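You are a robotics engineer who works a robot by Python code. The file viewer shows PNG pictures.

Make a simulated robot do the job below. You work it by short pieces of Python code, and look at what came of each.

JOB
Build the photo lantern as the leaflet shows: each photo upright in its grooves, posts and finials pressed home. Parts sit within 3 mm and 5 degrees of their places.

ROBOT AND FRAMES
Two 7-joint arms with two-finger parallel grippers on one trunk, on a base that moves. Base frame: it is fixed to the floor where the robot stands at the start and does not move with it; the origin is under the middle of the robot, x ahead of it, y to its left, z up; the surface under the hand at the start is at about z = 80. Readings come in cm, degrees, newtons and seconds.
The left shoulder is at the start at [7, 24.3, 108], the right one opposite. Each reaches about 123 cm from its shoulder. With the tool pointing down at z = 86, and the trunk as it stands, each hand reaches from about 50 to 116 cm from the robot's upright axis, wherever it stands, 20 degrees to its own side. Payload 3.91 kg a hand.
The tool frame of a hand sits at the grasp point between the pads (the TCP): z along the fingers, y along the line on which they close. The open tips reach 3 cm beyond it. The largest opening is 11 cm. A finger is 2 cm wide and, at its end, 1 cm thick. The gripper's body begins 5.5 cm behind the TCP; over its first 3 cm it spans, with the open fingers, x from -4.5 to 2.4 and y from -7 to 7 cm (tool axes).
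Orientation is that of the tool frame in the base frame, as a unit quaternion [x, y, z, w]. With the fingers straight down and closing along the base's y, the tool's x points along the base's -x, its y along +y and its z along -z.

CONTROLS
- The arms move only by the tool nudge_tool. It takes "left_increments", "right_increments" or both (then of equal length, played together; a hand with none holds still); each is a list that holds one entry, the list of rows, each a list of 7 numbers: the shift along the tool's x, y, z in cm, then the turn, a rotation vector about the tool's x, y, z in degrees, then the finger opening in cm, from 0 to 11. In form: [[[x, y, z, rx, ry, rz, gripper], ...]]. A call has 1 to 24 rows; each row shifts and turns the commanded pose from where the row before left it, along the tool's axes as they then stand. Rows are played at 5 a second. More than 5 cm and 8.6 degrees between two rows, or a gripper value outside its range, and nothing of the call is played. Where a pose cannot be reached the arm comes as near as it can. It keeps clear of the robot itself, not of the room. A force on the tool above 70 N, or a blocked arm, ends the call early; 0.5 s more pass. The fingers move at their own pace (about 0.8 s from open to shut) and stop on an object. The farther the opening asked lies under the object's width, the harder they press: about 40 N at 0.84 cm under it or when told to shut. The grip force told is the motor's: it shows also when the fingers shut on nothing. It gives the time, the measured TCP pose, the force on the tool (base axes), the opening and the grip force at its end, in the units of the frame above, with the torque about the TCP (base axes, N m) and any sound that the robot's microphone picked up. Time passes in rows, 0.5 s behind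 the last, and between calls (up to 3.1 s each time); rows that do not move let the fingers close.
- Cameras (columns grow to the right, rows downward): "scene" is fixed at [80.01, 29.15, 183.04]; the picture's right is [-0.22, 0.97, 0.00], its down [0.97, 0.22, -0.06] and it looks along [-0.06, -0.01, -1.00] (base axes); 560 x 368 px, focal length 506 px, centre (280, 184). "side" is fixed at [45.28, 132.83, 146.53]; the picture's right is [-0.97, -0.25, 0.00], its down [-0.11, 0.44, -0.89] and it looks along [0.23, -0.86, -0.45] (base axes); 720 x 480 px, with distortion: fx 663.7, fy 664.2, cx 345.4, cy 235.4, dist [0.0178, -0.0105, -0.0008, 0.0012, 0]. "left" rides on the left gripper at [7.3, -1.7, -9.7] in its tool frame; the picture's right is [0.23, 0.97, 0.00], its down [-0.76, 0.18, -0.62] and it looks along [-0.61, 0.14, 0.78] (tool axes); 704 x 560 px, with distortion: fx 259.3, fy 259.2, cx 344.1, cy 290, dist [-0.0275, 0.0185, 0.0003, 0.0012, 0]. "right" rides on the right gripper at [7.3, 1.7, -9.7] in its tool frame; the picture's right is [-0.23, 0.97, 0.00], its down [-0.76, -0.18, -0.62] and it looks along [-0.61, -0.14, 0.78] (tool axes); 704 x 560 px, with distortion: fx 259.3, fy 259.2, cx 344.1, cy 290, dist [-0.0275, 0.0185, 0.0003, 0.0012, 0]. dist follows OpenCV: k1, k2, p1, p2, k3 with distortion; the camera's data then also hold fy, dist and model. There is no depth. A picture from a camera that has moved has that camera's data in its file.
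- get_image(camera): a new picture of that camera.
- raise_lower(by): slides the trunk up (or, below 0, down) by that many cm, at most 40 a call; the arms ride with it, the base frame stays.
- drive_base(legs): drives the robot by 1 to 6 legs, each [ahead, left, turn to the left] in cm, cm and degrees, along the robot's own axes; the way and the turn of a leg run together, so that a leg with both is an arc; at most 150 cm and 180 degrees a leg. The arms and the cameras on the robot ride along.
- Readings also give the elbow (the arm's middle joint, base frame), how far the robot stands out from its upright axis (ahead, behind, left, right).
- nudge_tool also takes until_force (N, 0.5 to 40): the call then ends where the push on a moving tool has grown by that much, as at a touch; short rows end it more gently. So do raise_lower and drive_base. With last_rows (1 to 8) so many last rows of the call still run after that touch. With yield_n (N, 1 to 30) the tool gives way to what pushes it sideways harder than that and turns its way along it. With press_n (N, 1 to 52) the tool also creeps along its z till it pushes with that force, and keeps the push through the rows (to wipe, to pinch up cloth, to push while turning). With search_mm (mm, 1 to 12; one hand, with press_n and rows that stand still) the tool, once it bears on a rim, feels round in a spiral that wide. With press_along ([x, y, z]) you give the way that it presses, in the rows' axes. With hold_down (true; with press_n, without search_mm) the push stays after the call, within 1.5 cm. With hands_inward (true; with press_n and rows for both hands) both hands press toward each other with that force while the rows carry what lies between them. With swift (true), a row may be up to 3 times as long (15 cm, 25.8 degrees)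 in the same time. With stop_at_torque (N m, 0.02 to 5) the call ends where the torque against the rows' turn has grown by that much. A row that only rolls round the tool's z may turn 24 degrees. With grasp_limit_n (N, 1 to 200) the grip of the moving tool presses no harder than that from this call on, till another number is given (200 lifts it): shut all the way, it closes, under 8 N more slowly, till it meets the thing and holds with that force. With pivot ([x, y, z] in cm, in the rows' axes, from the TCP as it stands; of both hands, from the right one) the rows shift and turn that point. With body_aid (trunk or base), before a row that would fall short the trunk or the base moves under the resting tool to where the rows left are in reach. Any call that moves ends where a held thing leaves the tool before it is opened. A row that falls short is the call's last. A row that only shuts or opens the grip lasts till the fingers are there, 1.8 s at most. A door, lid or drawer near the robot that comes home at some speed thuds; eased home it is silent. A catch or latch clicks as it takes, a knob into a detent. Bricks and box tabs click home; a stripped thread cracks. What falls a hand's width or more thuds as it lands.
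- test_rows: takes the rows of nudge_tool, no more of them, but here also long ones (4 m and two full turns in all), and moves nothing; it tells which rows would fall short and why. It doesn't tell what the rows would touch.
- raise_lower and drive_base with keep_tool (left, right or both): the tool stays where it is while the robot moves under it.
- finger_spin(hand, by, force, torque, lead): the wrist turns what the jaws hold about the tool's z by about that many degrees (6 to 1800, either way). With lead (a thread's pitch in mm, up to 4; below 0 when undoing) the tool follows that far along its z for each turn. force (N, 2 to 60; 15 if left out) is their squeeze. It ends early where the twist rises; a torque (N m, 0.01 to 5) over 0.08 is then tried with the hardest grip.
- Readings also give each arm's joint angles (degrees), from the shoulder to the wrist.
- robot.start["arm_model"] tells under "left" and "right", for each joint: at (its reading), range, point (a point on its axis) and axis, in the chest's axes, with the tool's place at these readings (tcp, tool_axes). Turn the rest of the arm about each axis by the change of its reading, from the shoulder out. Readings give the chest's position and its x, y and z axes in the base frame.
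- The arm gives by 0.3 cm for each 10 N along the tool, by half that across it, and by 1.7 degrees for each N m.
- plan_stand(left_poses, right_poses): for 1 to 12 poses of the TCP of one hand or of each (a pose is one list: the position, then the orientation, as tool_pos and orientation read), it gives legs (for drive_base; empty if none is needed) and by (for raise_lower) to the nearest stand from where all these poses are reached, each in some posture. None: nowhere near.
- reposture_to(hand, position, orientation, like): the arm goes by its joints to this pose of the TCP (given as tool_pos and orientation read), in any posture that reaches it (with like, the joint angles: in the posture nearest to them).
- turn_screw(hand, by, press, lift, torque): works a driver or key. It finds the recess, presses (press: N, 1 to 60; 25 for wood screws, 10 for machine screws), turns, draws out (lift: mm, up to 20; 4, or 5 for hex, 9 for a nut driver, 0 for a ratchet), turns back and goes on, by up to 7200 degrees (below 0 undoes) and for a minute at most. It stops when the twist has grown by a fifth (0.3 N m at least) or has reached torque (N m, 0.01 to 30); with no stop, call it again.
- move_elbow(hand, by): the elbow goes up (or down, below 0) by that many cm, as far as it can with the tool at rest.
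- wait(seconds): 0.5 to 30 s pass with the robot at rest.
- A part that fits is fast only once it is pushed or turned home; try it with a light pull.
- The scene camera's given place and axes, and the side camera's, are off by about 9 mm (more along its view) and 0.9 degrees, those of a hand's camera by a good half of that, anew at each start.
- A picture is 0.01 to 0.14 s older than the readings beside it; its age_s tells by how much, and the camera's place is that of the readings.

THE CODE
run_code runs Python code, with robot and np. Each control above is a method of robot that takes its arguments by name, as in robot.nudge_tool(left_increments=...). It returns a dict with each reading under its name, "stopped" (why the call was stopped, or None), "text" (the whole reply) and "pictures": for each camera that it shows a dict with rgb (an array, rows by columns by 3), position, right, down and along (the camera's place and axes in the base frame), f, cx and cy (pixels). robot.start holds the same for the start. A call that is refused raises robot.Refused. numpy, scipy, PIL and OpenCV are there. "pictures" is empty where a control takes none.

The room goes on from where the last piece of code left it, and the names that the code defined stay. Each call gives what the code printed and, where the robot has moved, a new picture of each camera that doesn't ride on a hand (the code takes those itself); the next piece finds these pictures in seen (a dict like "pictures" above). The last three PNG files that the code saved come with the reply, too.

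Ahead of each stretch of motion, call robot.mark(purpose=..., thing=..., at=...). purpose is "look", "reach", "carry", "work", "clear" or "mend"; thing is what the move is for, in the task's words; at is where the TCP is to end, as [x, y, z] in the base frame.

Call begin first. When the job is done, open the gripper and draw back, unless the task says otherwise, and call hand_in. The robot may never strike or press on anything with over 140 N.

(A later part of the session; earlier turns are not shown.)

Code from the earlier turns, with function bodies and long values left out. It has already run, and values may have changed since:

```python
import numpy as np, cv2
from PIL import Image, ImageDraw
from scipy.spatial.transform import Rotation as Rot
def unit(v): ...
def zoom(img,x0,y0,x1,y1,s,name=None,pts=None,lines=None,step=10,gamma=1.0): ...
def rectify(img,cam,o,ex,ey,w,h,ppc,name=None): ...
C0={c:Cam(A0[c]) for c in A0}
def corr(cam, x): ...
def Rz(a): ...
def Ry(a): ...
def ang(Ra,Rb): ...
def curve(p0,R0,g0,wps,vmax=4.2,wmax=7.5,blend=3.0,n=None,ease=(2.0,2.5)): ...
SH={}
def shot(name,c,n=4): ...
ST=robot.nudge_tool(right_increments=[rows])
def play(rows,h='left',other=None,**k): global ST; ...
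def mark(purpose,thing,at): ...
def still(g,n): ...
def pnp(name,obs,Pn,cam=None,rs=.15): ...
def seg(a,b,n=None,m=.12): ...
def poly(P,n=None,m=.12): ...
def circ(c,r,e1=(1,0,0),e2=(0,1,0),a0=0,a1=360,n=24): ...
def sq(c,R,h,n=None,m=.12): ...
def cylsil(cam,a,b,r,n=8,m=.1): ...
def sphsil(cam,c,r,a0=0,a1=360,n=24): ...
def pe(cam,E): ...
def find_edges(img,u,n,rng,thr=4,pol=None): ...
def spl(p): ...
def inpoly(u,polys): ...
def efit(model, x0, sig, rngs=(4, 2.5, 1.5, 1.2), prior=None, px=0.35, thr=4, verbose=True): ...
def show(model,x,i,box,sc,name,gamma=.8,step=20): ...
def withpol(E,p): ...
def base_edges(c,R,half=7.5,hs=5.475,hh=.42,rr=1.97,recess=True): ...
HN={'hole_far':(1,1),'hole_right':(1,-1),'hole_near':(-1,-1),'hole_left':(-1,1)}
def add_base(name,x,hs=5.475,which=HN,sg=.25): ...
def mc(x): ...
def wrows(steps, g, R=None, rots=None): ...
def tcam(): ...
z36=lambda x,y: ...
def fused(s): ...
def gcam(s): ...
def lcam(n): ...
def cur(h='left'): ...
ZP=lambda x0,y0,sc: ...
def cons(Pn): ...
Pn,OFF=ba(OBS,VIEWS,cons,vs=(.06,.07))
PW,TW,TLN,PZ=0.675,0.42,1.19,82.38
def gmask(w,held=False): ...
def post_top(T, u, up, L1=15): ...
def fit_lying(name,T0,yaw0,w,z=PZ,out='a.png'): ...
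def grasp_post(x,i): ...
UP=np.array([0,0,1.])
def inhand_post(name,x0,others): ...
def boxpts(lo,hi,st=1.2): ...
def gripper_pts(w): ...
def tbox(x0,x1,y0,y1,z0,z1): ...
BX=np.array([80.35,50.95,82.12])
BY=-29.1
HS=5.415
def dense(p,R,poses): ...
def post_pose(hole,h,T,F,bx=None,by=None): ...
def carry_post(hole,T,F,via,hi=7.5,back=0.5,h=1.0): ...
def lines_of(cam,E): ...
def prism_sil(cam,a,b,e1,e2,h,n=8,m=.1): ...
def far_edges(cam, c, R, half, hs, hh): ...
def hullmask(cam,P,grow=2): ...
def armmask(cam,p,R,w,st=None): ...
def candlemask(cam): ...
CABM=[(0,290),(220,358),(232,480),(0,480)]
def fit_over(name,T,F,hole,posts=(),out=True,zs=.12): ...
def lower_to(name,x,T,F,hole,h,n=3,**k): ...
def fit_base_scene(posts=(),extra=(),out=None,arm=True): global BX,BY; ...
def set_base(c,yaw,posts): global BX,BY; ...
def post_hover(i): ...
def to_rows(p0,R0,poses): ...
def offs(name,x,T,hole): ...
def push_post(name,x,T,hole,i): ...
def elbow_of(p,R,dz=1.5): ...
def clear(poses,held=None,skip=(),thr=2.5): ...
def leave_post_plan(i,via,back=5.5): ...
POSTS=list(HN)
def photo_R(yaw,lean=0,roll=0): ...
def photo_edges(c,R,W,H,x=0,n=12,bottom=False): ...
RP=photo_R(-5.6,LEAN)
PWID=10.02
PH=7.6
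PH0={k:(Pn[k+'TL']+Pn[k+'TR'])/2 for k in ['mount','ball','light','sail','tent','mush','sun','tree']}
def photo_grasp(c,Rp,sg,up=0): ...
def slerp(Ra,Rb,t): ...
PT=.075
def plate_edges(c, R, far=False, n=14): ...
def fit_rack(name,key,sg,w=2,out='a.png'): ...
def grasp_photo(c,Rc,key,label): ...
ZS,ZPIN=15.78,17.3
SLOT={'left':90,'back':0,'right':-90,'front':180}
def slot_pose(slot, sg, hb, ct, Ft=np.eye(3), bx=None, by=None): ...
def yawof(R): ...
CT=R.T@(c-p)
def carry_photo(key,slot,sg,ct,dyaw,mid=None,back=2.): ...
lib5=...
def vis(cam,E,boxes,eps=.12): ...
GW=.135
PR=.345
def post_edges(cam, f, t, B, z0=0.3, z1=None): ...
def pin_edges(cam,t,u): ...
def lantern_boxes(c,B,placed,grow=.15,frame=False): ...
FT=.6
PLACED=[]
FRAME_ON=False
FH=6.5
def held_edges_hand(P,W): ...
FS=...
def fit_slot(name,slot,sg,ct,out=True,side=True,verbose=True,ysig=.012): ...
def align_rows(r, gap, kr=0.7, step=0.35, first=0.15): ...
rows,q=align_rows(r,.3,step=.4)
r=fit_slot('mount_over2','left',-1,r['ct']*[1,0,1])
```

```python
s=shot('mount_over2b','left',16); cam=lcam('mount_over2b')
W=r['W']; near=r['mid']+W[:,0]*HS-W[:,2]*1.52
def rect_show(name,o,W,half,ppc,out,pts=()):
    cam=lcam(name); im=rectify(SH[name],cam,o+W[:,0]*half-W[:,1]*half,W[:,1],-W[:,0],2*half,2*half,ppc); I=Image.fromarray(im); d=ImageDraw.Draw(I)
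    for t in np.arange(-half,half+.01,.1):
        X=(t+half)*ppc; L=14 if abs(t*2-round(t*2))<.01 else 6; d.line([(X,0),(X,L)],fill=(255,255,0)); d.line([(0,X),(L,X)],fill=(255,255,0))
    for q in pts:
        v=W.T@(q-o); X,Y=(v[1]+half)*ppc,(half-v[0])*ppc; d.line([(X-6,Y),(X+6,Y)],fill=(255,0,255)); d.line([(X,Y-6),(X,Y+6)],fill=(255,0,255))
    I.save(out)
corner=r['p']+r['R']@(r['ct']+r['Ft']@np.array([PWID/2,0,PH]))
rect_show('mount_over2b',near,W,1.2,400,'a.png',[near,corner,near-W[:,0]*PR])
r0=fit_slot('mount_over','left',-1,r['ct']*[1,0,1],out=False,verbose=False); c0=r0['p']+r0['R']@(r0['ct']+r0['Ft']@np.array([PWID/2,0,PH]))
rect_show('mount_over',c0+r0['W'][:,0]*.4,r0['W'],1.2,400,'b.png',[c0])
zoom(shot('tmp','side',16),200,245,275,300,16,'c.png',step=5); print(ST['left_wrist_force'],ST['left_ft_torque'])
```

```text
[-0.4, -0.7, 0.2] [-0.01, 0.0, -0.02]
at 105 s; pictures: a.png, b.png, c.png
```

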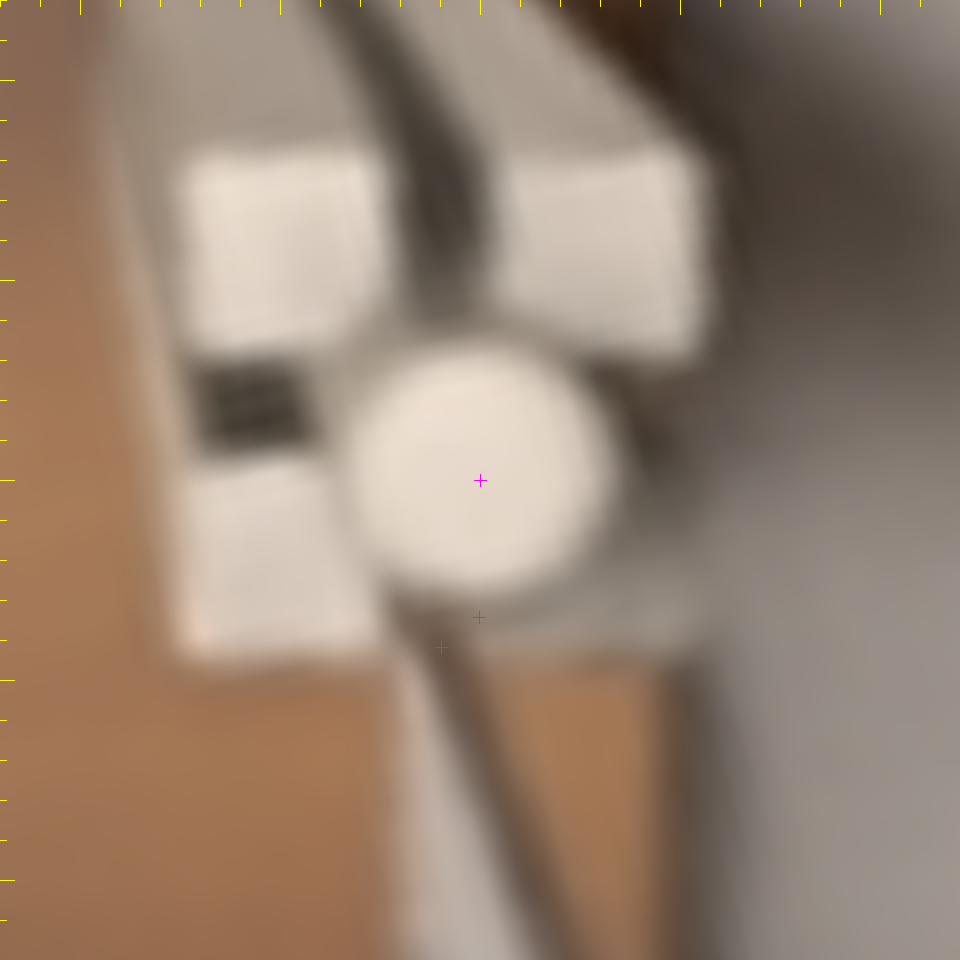

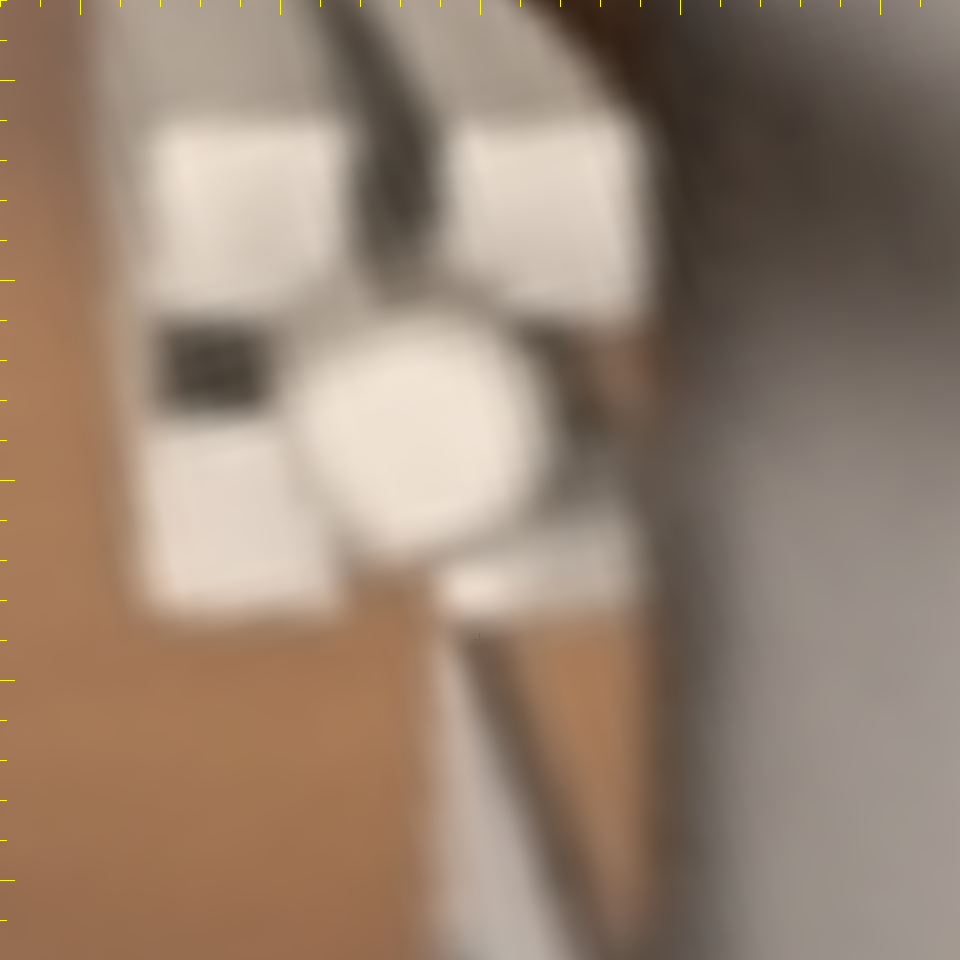

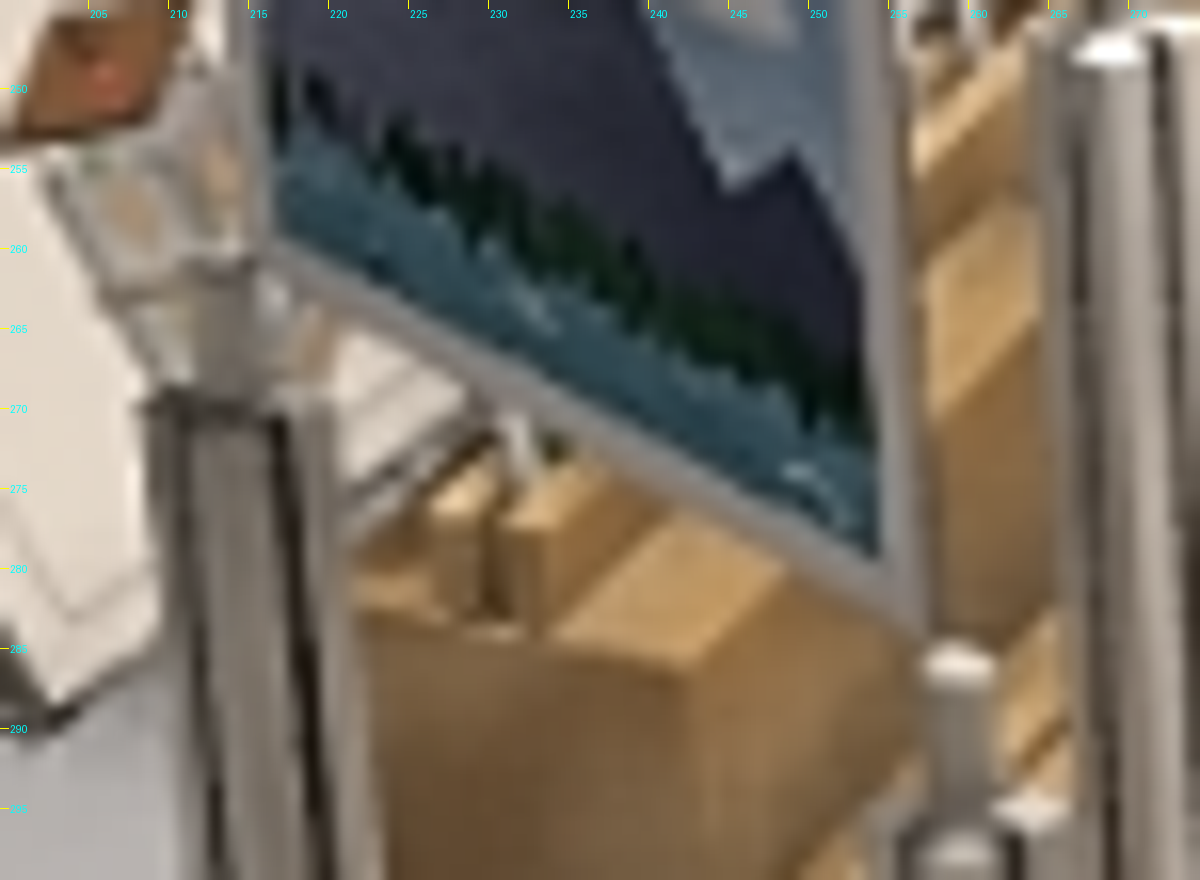

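```python
mark('carry','mountain photo',r['p']+[0,0,-1.25])
rows=[[.02,.05,-.03,0,0,0,0],[.02,.04,0,0,0,0,0]]+[[0,0,.13,0,0,0,0]]*9+[[0,0,.07,0,0,0,0]]+still(0,2)
play(rows,until_force=2.5,last_rows=3)
print('torque in tool axes',r['R'].T@np.array(ST['left_ft_torque']),'force',r['R'].T@np.array(ST['left_wrist_force']))
shot('mount_over3','left'); r=fit_slot('mount_over3','left',-1,r['ct']*[1,0,1])
```

```text
left [81.56, 55.89, 108.73] [0.255, 0.967, -0.004, -0.003] F [-0.4, 0.2, 0.9] T [0.04, 0.05, -0.02] w 0.0 ff 39.3 J [99.6, 62.1, -81.2, 83.3, 92.8, -107.3, -7.4] elb [35.33, 70.19, 113.3] stop None t 107.4
["left joints allow a turn about the tool's z of: [160.0, -180.0]", 'a touch in row 5; it went on from row 12', 'stops so far: 1, the hardest at 76 N']
torque in tool axes [-0.01   0.063  0.02 ] force [ 0.44  -0.024 -0.903]
n [235, 15, 272, 36] base [ 80.088  50.85   82.156 -29.377] tilt [ 0.172 -0.102] photo [-0.928  0.002  1.637] [-0.02   0.19  -0.009] gap 10.847
groove mouth - photo bottom (along, normal, down) [-0.227  0.097  1.559] turn needed [-0.303 -0.309 -0.057] | normal at near/far end 0.092 0.102
at 107 s; pictures: scene, side, b.png
```

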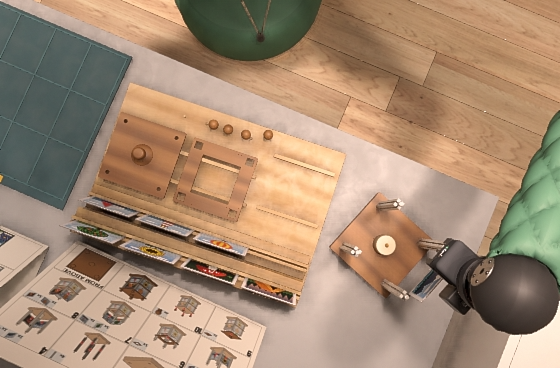

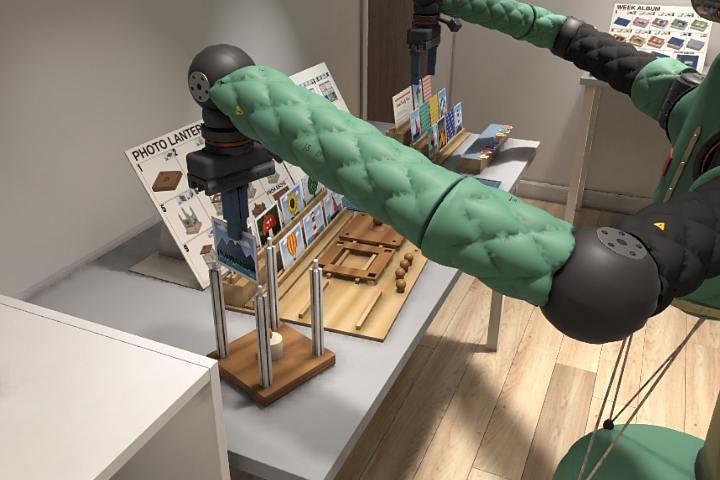

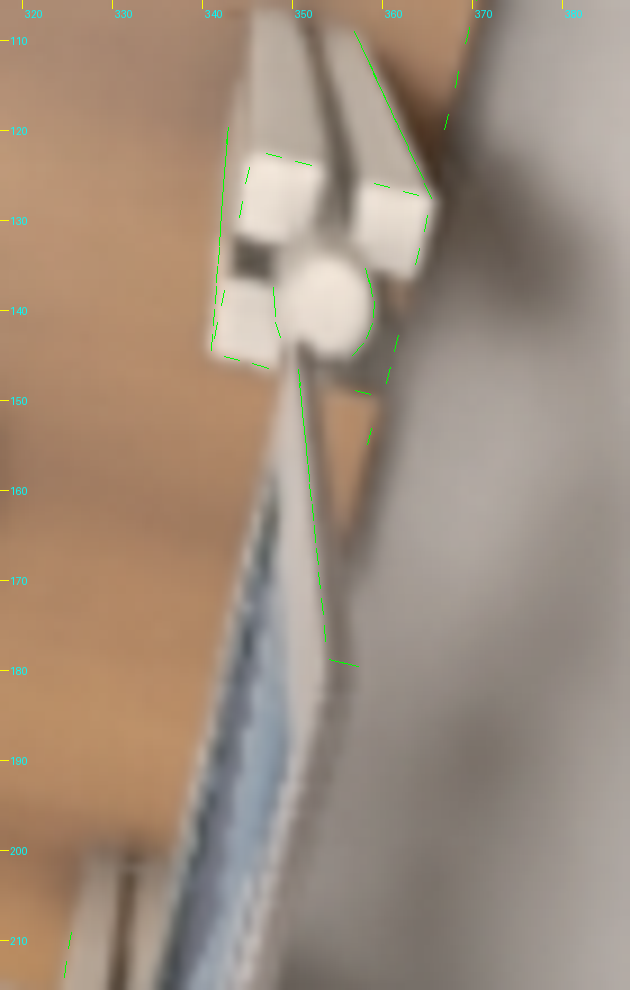

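```python
def photo_tool(r,xf,zf,th,y=0):
    # tool pose for the far lower corner at (xf,y,zf) in the slot frame, far end dipped by th degrees
    F=r['W']@Ry(th); S=F@r['Ft'].T
    corner=r['ct']+r['Ft']@np.array([-PWID/2,0,PH])
    return r['mid']+r['W']@np.array([xf,y,zf])-S@corner,S
def corners(r):
    return [r['W'].T@(r['p']+r['R']@(r['ct']+r['Ft']@np.array([a*PWID/2,0,PH]))-r['mid']) for a in(-1,1)]
def slot_rows(r,keys):
    f,n=corners(r); a=np.array([f[0],f[2],np.degrees(np.arctan2(f[2]-n[2],n[0]-f[0]))]); poses=[]
    for k,m in keys:
        k=np.array(k,float); poses+=[(*photo_tool(r,*(a+(k-a)*t)),0) for t in np.linspace(0,1,m+1)[1:]]; a=k
    return to_rows(r['p'],r['R'],poses),poses[-1][0]
print(corners(r))
r2=dict(r); q,S=photo_tool(r,-4.75,-1.14,4); r2.update(p=q,R=S); print(corners(r2))
rows,q=slot_rows(r,[((-4.76,-1.14,4),3),((-5.14,-1.14,4),2),((-5.15,-.8,2),2),((-5.01,-.35,0),3)])
print(np.array(rows))
```

```text
[array([-4.783, -0.102, -1.532]), array([ 5.237, -0.092, -1.586])]
[array([-4.75, -0.  , -1.14]), array([ 5.246, -0.   , -1.839])]
[[-0.193  0.047  0.003 -0.303  1.23  -0.061  0.   ]
 [-0.196  0.     0.003  0.     1.23  -0.     0.   ]
 [-0.199  0.     0.003  0.     1.23  -0.     0.   ]
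 [-0.19   0.    -0.013  0.     0.     0.     0.   ]
 [-0.19   0.    -0.013  0.     0.     0.     0.   ]
 [ 0.145  0.     0.277 -0.    -1.     0.     0.   ]
 [ 0.148  0.     0.277 -0.    -1.     0.     0.   ]
 [ 0.15   0.     0.223 -0.    -0.667  0.     0.   ]
 [ 0.151  0.     0.222 -0.    -0.667  0.     0.   ]
 [ 0.153  0.     0.222 -0.    -0.667  0.     0.   ]]
at 107 s; pictures: none, as the robot has not moved
```

```python
mark('mend','mountain photo',q); play(rows,until_force=4.5)
shot('mount_over4','left'); r=fit_slot('mount_over4','left',-1,r['ct']*[1,0,1]); print(corners(r))
```

```text
left [81.94, 55.82, 107.36] [0.251, 0.968, -0.001, 0.004] F [0.4, -1.2, 1.0] T [-0.02, 0.03, 0.02] w 0.0 ff 39.4 J [98.4, 62.3, -80.9, 83.8, 92.0, -105.9, -7.0] elb [34.91, 70.35, 112.31] stop None t 109.8
["left joints allow a turn about the tool's z of: [160.0, -180.0]", 'stops so far: 1, the hardest at 76 N']
n [238, 15, 265, 31] base [ 80.24   50.949  82.1   -30.616] tilt [0.375 0.174] photo [-0.967  0.009  1.623] [-0.017  0.089  0.007] gap 10.857
groove mouth - photo bottom (along, normal, down) [-0.053  0.045  0.239] turn needed [0.33  0.032 1.654] | normal at near/far end 0.190 -0.099
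[array([-4.955,  0.099, -0.242]), array([ 5.06 , -0.19 , -0.235])]
at 110 s; pictures: scene, side, b.png
```

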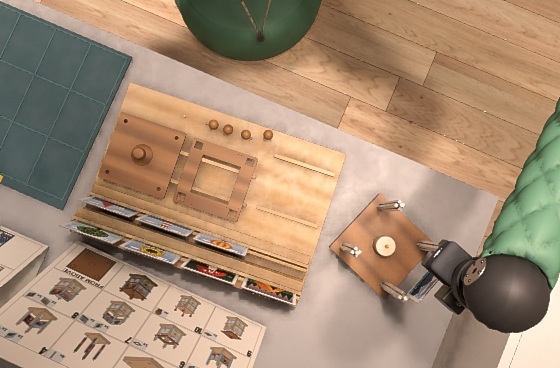

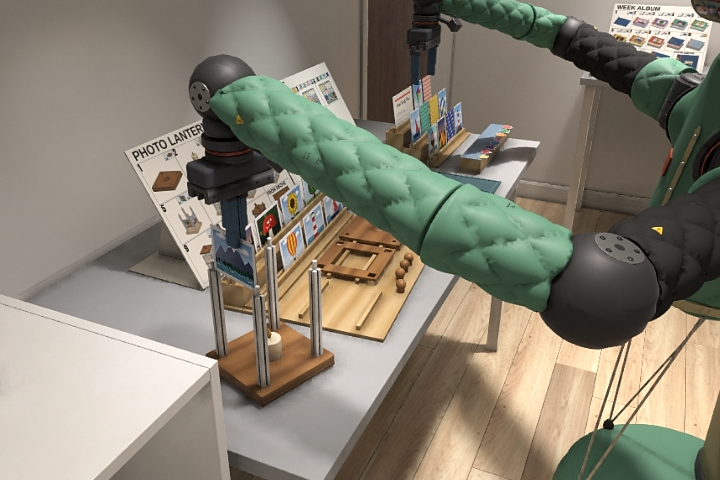

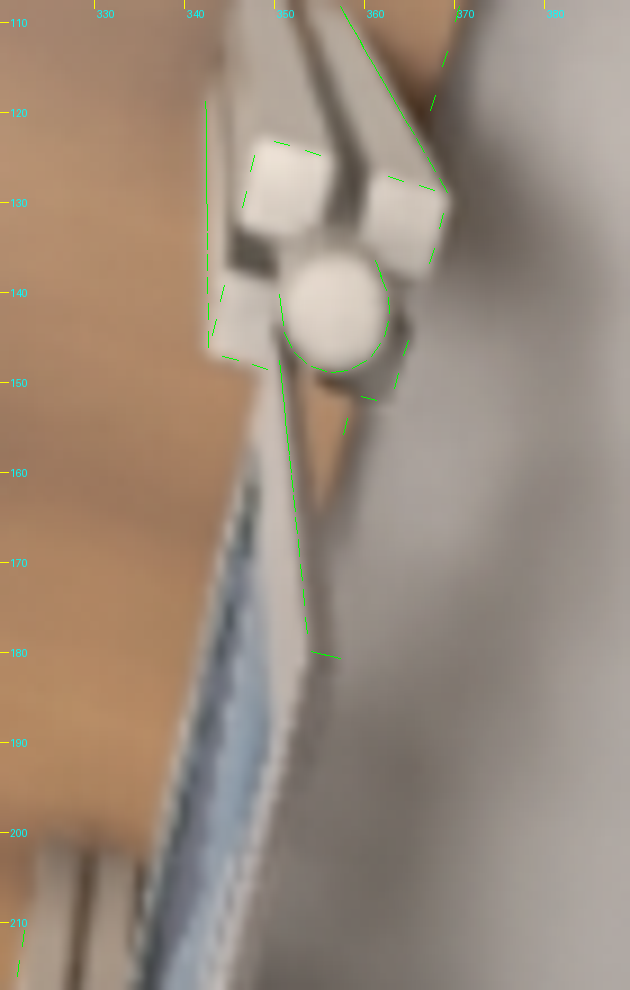

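```python
def upd(r): set_base([r['x'][0],r['x'][1],82.17],r['x'][3],POSTS)
upd(r); r=fit_slot('mount_over4','left',-1,r['ct']*[1,0,1],out=False); print(corners(r))
rows,q=align_rows(r,.2,kr=1); rows=[[v/2 for v in rows[0][:6]]+[0]]*2; print(np.array(rows))
mark('carry','mountain photo',q); play(rows,until_force=4.5)
shot('mount_over5','left'); r=fit_slot('mount_over5','left',-1,r['ct']*[1,0,1]); print(corners(r))
```

```text
n [236, 15, 271, 32] base [ 80.241  50.95   82.1   -30.62 ] tilt [0.378 0.171] photo [-0.969  0.01   1.628] [-0.02   0.068  0.009] gap 10.859
groove mouth - photo bottom (along, normal, down) [-0.048  0.044  0.233] turn needed [0.338 0.054 1.656] | normal at near/far end 0.188 -0.101
[array([-4.96 ,  0.101, -0.238]), array([ 5.056, -0.188, -0.228])]
[[-0.027  0.065  0.016  0.169  0.027  0.828  0.   ]
 [-0.027  0.065  0.016  0.169  0.027  0.828  0.   ]]
left [82.04, 56.06, 107.37] [0.266, 0.964, -0.003, 0.004] F [0.3, 0.3, -0.2] T [-0.03, 0.01, 0.0] w 0.0 ff 39.4 J [98.2, 62.2, -80.8, 83.4, 92.2, -106.0, -9.1] elb [35.06, 70.57, 112.54] stop None t 110.7
["left joints allow a turn about the tool's z of: [160.0, -180.0]", 'stops so far: 1, the hardest at 76 N']
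n [238, 15, 272, 31] base [ 80.303  50.995  82.148 -30.857] tilt [0.247 0.05 ] photo [-0.968  0.01   1.621] [-0.015  0.105  0.007] gap 10.846
groove mouth - photo bottom (along, normal, down) [ 0.005 -0.017  0.123] turn needed [-0.068  0.259 -0.039] | normal at near/far end -0.020 -0.014
[array([-5.015,  0.014, -0.145]), array([ 5.005,  0.02 , -0.1  ])]
at 111 s; pictures: scene, side, b.png
```

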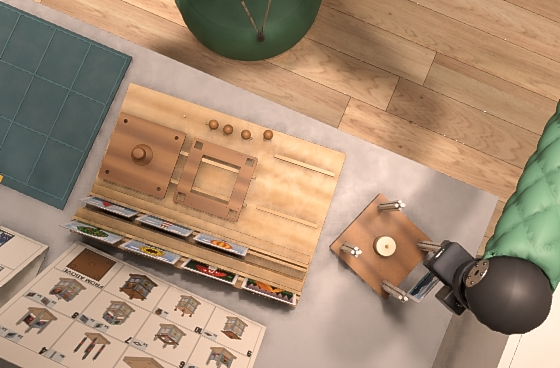

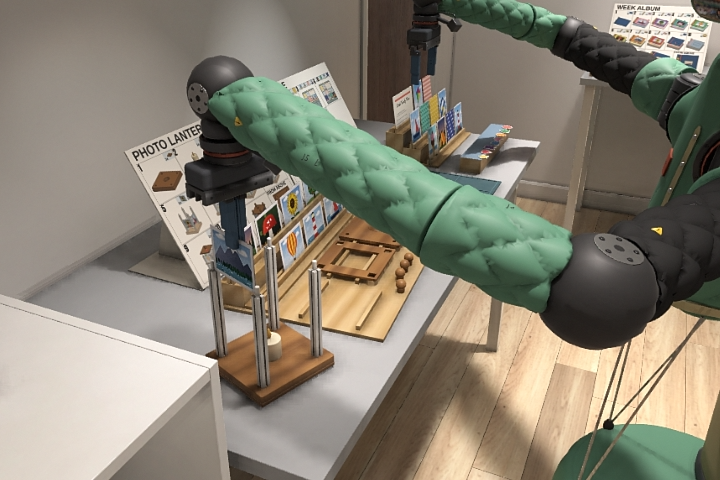

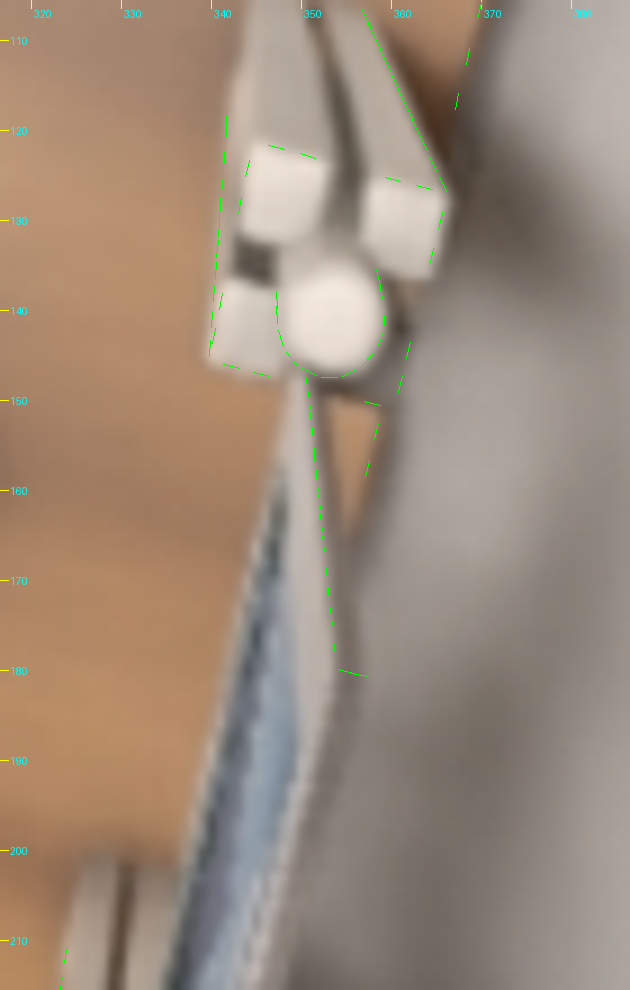

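```python
def slide_rows(r,depth,corr_y=0):
    dn=r['R'].T@r['W'][:,2]; ey=r['R'].T@r['W'][:,1]; tot=r['d'][2]+depth
    st=[.14]*int(np.ceil((r['d'][2]+.55)/.14)); rest=tot-.6-sum(st); n=int(np.ceil(rest/1.6)); st+=[rest/n]*n+[.16]*6
    rows=[[float(v) for v in np.r_[dn*a+(ey*corr_y if i==0 else 0),0,0,0,0]] for i,a in enumerate(st)]
    return rows,r['p']+r['W'][:,2]*tot
upd(r); rows,q=slide_rows(r,ZS); print(len(rows),q)
mark('work','mountain photo',q); play(rows,until_force=4); print(cur()[0]-q)
s=shot('mount_in','left'); zoom(s,0,0,704,400,2.25,'a.png',step=50); zoom(shot('tmp','side',6),190,200,345,420,5,'c.png')
```

```text
21 [82.244 56.069 91.388]
left [81.9, 55.82, 91.48] [0.267, 0.964, -0.002, 0.002] F [-0.1, 0.9, 1.0] T [0.06, -0.02, -0.02] w 0.0 ff 39.4 J [87.8, 64.7, -83.6, 87.4, 88.8, -93.6, -8.3] elb [33.36, 71.42, 107.4] stop stopped in row 21 (left hand): the force on the tool changed by as much as was asked; the commanded pose now lies on the row's line, as far along as the tool got t 119.3
["left joints allow a turn about the tool's z of: [160.0, -180.0]", 'stops so far: 1, the hardest at 76 N', "stopped in row 21 (left hand): the force on the tool changed by as much as was asked; the commanded pose now lies on the row's line, as far along as the tool got"]
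[-0.219 -0.205  0.017]
at 119 s; pictures: scene, side, a.png, c.png
```

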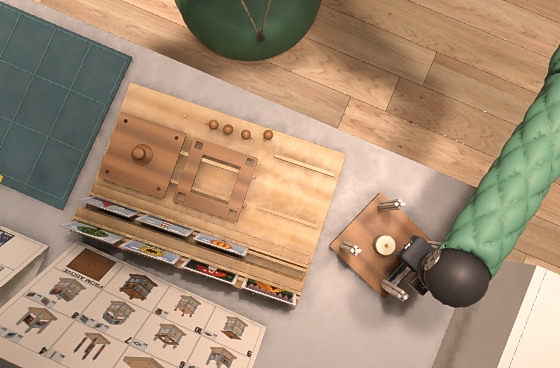

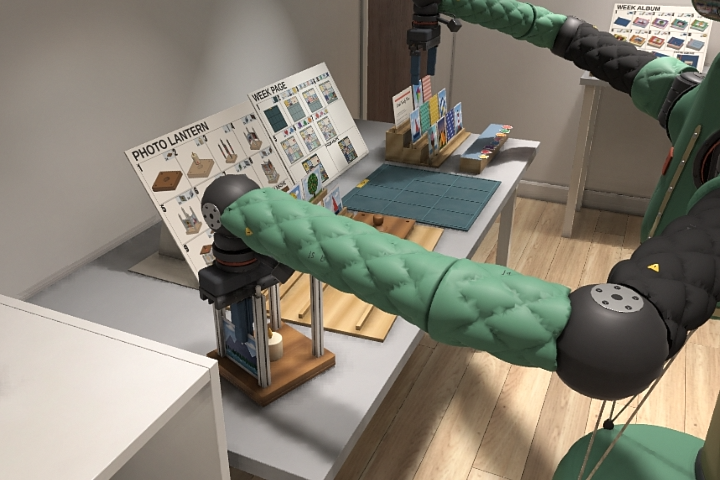

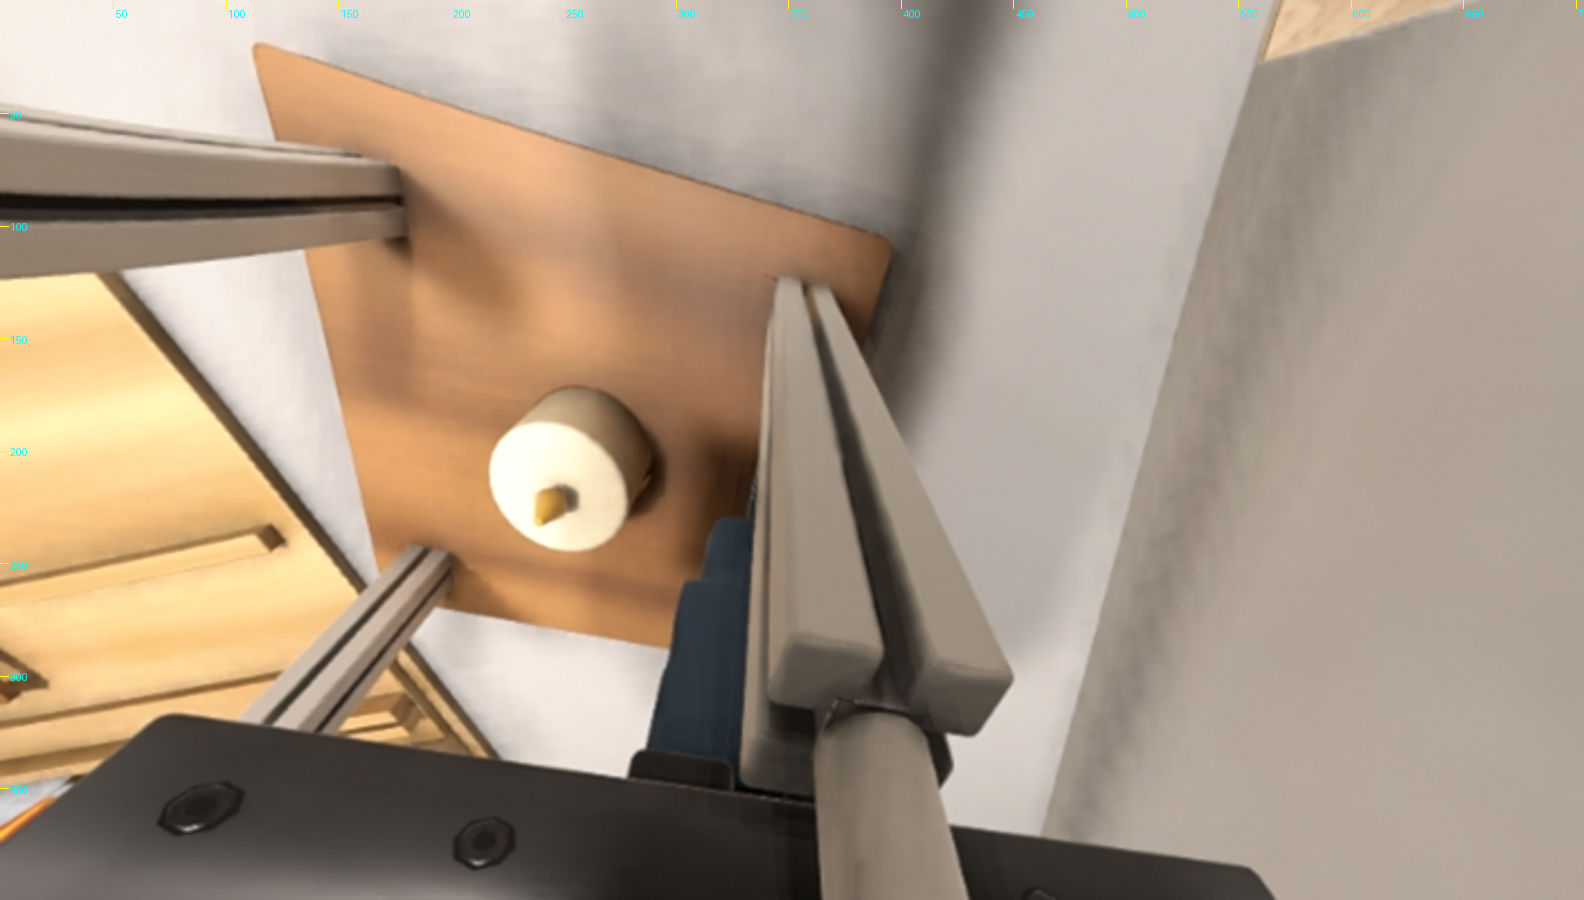

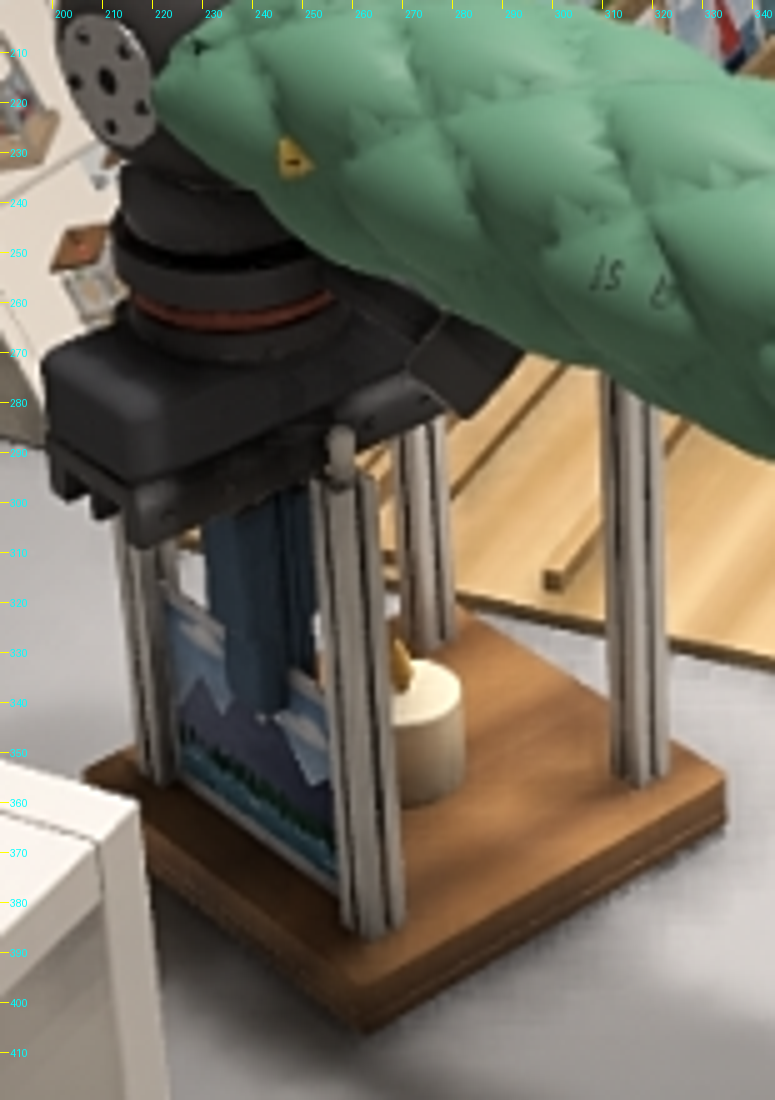

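```python
PLACED.append(('left',0))
def leave_plan(rise,key,sg,dyaw,via=None):
    p,R=cur(); p1=p+[0,0,rise]; a=curve(p,R,1.6,[(p1,R,1.6)],ease=(2,1)); ra=still(1.6,1)+to_rows(p,R,a)
    hov,Rg=photo_grasp(PH0[key]+RP[:,0]*PT,RP,sg,2.5); S0=Rz(-dyaw)@Rg; Rt=lambda t:Rz(dyaw*t)@slerp(R,S0,t)
    m=p1*.45+hov*.55+[-1,0,0] if via is None else np.array(via,float); m[2]=max(p1[2]+.5,hov[2]+7)
    b=curve(p1,R,1.6,[(m,Rt(.6),2),(hov+RP[:,2]*4.5,Rt(.97),2),(hov,Rg,2)],blend=4,ease=(1.5,3),wmax=8.2)
    best=clear(dense(p1,R,b),skip=('tray',)); rb=to_rows(p1,R,b); print(len(rb),ang(R,S0),np.linalg.norm(np.array(rb)[:,3:6],axis=1).max())
    return ra,p1,rb,hov,Rg,min(v[0] for v in best.values())
ra,p1,rb,hov,Rg,cl=leave_plan(13.5,'mush',1,-64.7)
if cl>1.2:
    mark('clear','mountain photo',p1); play(ra); shot('mount_after','left')
    mark('reach','mushroom photo',hov); play(rb); print(cur()[0]-hov,ang(cur()[1],Rg))
    s=shot('mush_hover','left'); zoom(s,0,0,704,400,2.25,'b.png',step=50); c,Rc=fit_rack('mush_hover','mush',1)
    zoom(shot('tmp','scene',8),320,180,460,320,8,'c.png',gamma=.7)
```

```text
clearances {('fing', 'mush'): (1.45, 23)} of 24
12 8.463712041200882 8.149193017064254
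left [82.16, 55.91, 105.02] [0.267, 0.964, -0.002, 0.002] F [-0.4, -0.1, -0.3] T [0.01, -0.01, -0.02] w 1.6 ff 0.1 J [96.0, 62.6, -80.1, 84.2, 91.3, -104.7, -8.9] elb [34.78, 70.6, 111.81] stop None t 121.3
["left joints allow a turn about the tool's z of: [160.0, -180.0]", 'stops so far: 1, the hardest at 76 N']
left [92.85, 20.41, 97.28] [0.738, 0.67, -0.052, -0.055] F [0.7, 0.3, -0.8] T [-0.01, -0.03, -0.01] w 2.01 ff 0.2 J [94.2, 32.3, -86.8, 73.0, 96.9, -102.8, -53.8] elb [54.62, 49.97, 111.75] stop None t 124.9
["left joints allow a turn about the tool's z of: [110.0, -230.0]", 'stops so far: 1, the hardest at 76 N']
[0.102 0.027 0.036] 0.25829746514752716
fit [(53, 0.14)] x [ 0.07  -0.069 -0.028 -0.177  0.245] sd [0.039 0.007 0.076 0.153 0.075]
at 125 s; pictures: scene, side, b.png, a.png, c.png
```

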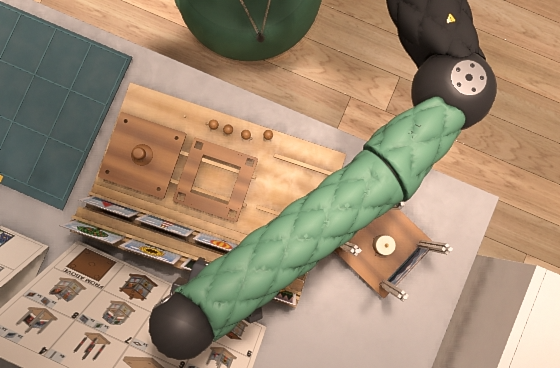

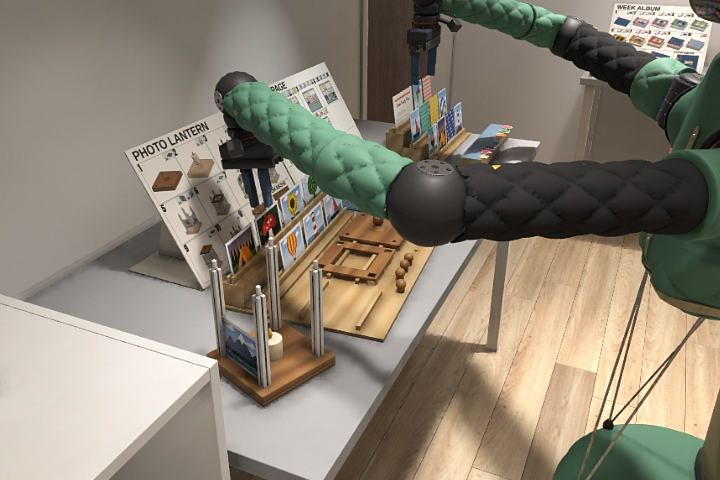

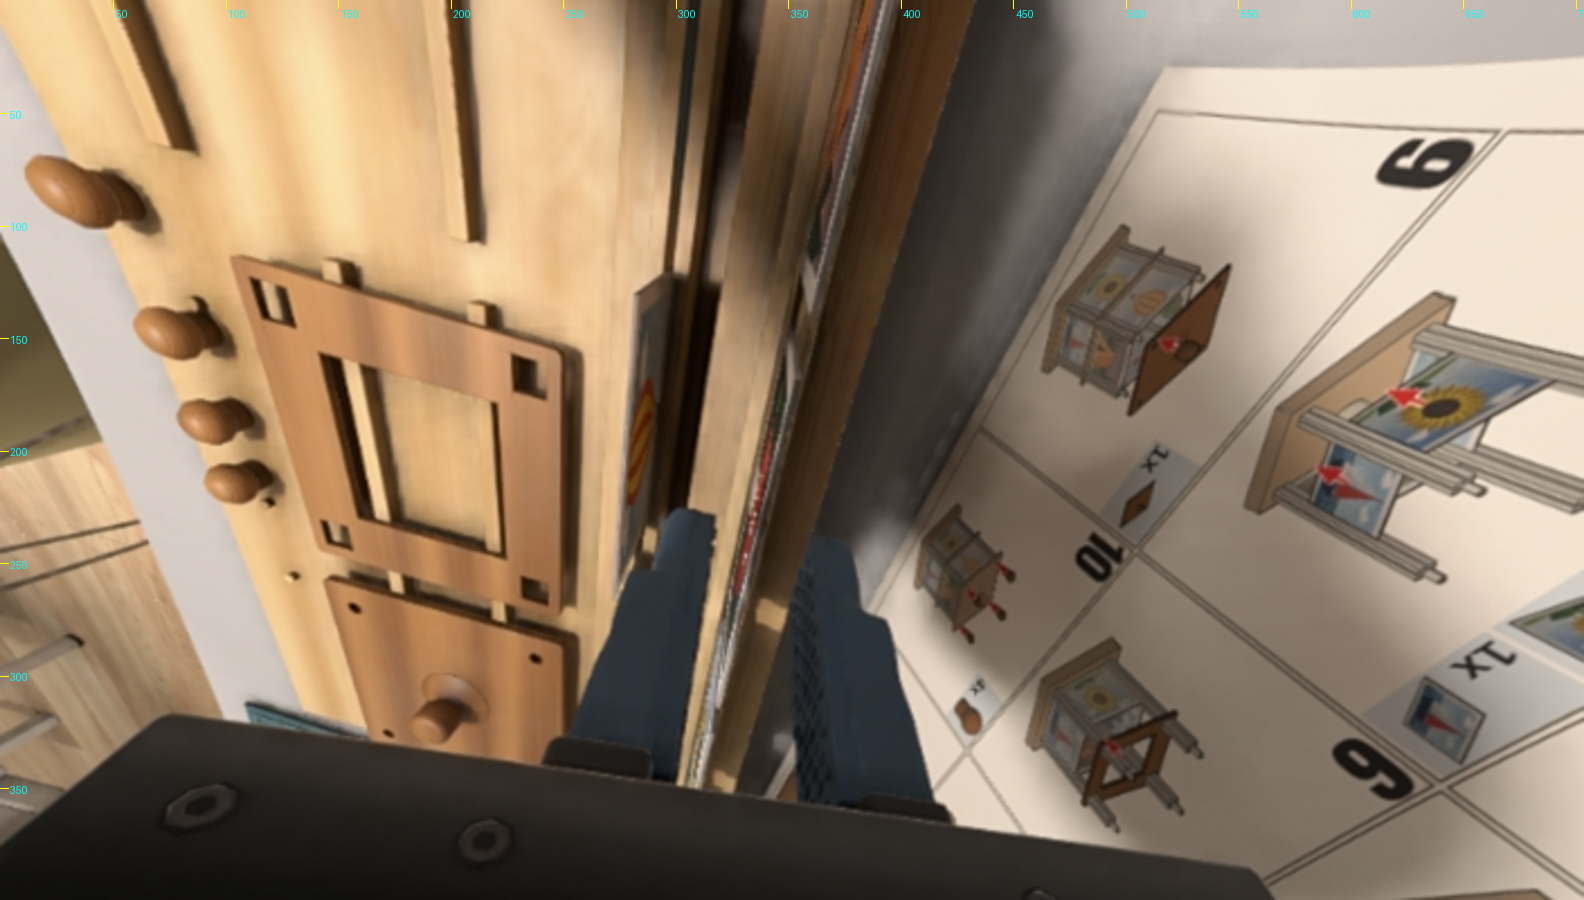

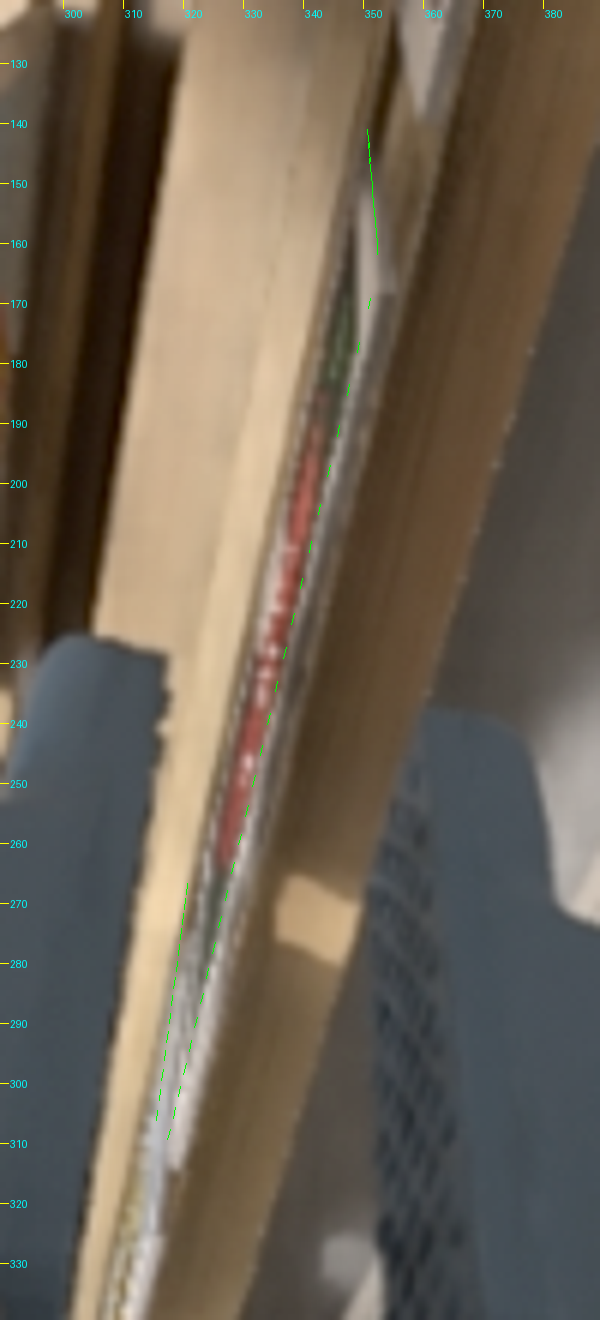

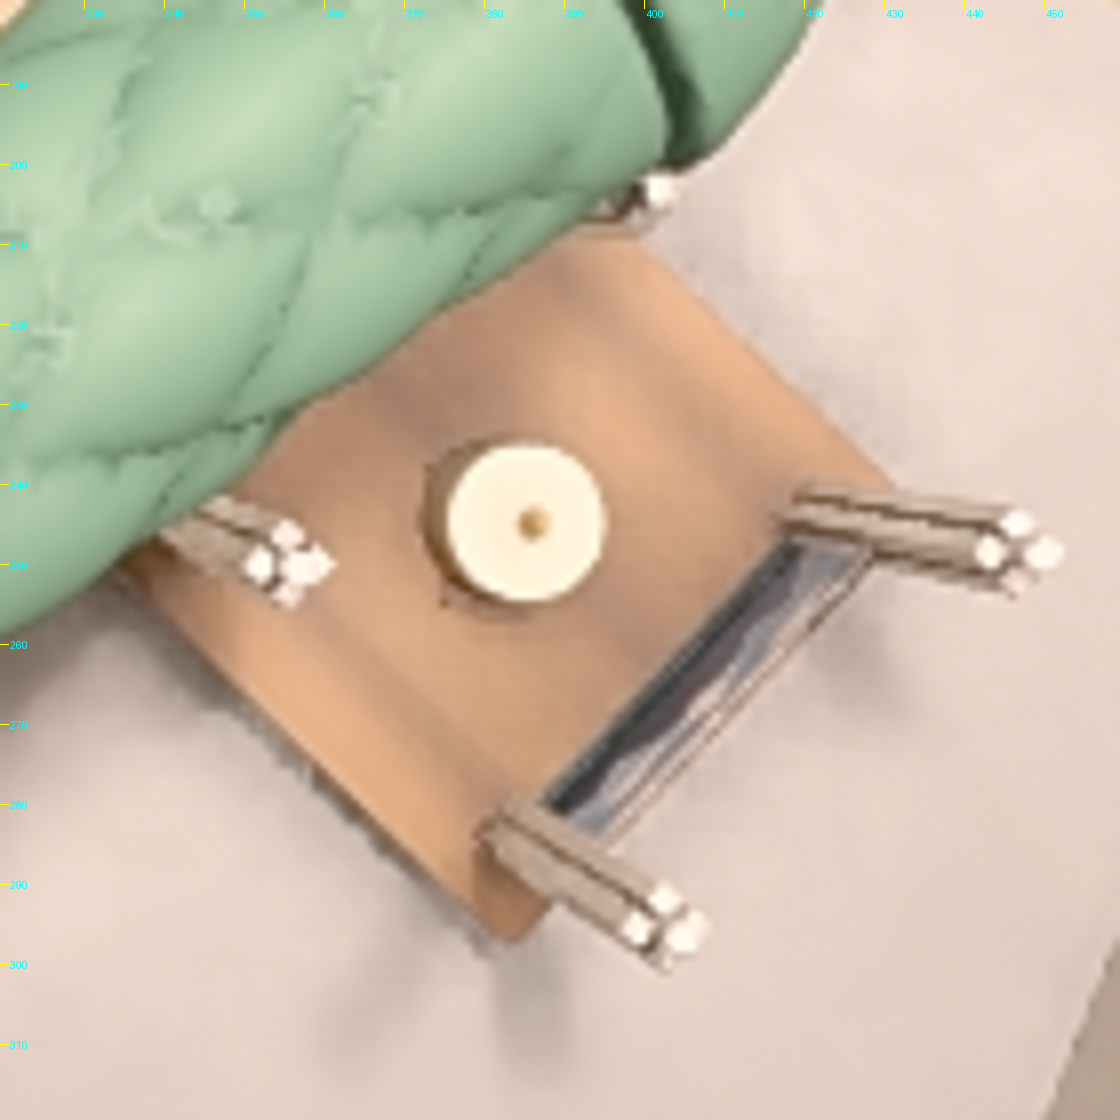

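```python
c0=PH0['ball']; cam=lcam('mush_hover')
a=rectify(SH['mush_hover'],cam,c0+RP[:,0]*.15+RP[:,1]*5.5+RP[:,2]*.5,-RP[:,1],-RP[:,2],11,8,50)
b=rectify(SH['p2_over'],lcam('p2_over'),c0+RP[:,1]*5.5+RP[:,2]*.5,-RP[:,1],-RP[:,2],11,8,50)
xs=fit_base_scene(POSTS); B=Rz(xs[2]); o=np.r_[xs[:2],82.15]+B@np.array([5.5,HS,8.1]); cs=corr(C0['scene'],OFF['scene'])
c_=rectify(SH['tmp_sc'],cs,o,-B[:,0],-UP,11,8,50)
cd=corr(C0['side'],OFF['side']); cd=cd.copy(pos=cd.pos+[.1,-.3,-.1]); d_=rectify(shot('tmp','side',8),cd,o,-B[:,0],-UP,11,8,50)
g=lambda im:(255*(im/255.)**.7).astype(np.uint8)
Image.fromarray(np.vstack([np.hstack([g(a),b]),np.hstack([g(c_),g(d_)])])).save('a.png')
```

```text
fit [(61, 0.14)] x [ 80.003  50.744 -31.173] sd [0.014 0.015 0.192]
at 125 s; pictures: a.png
```

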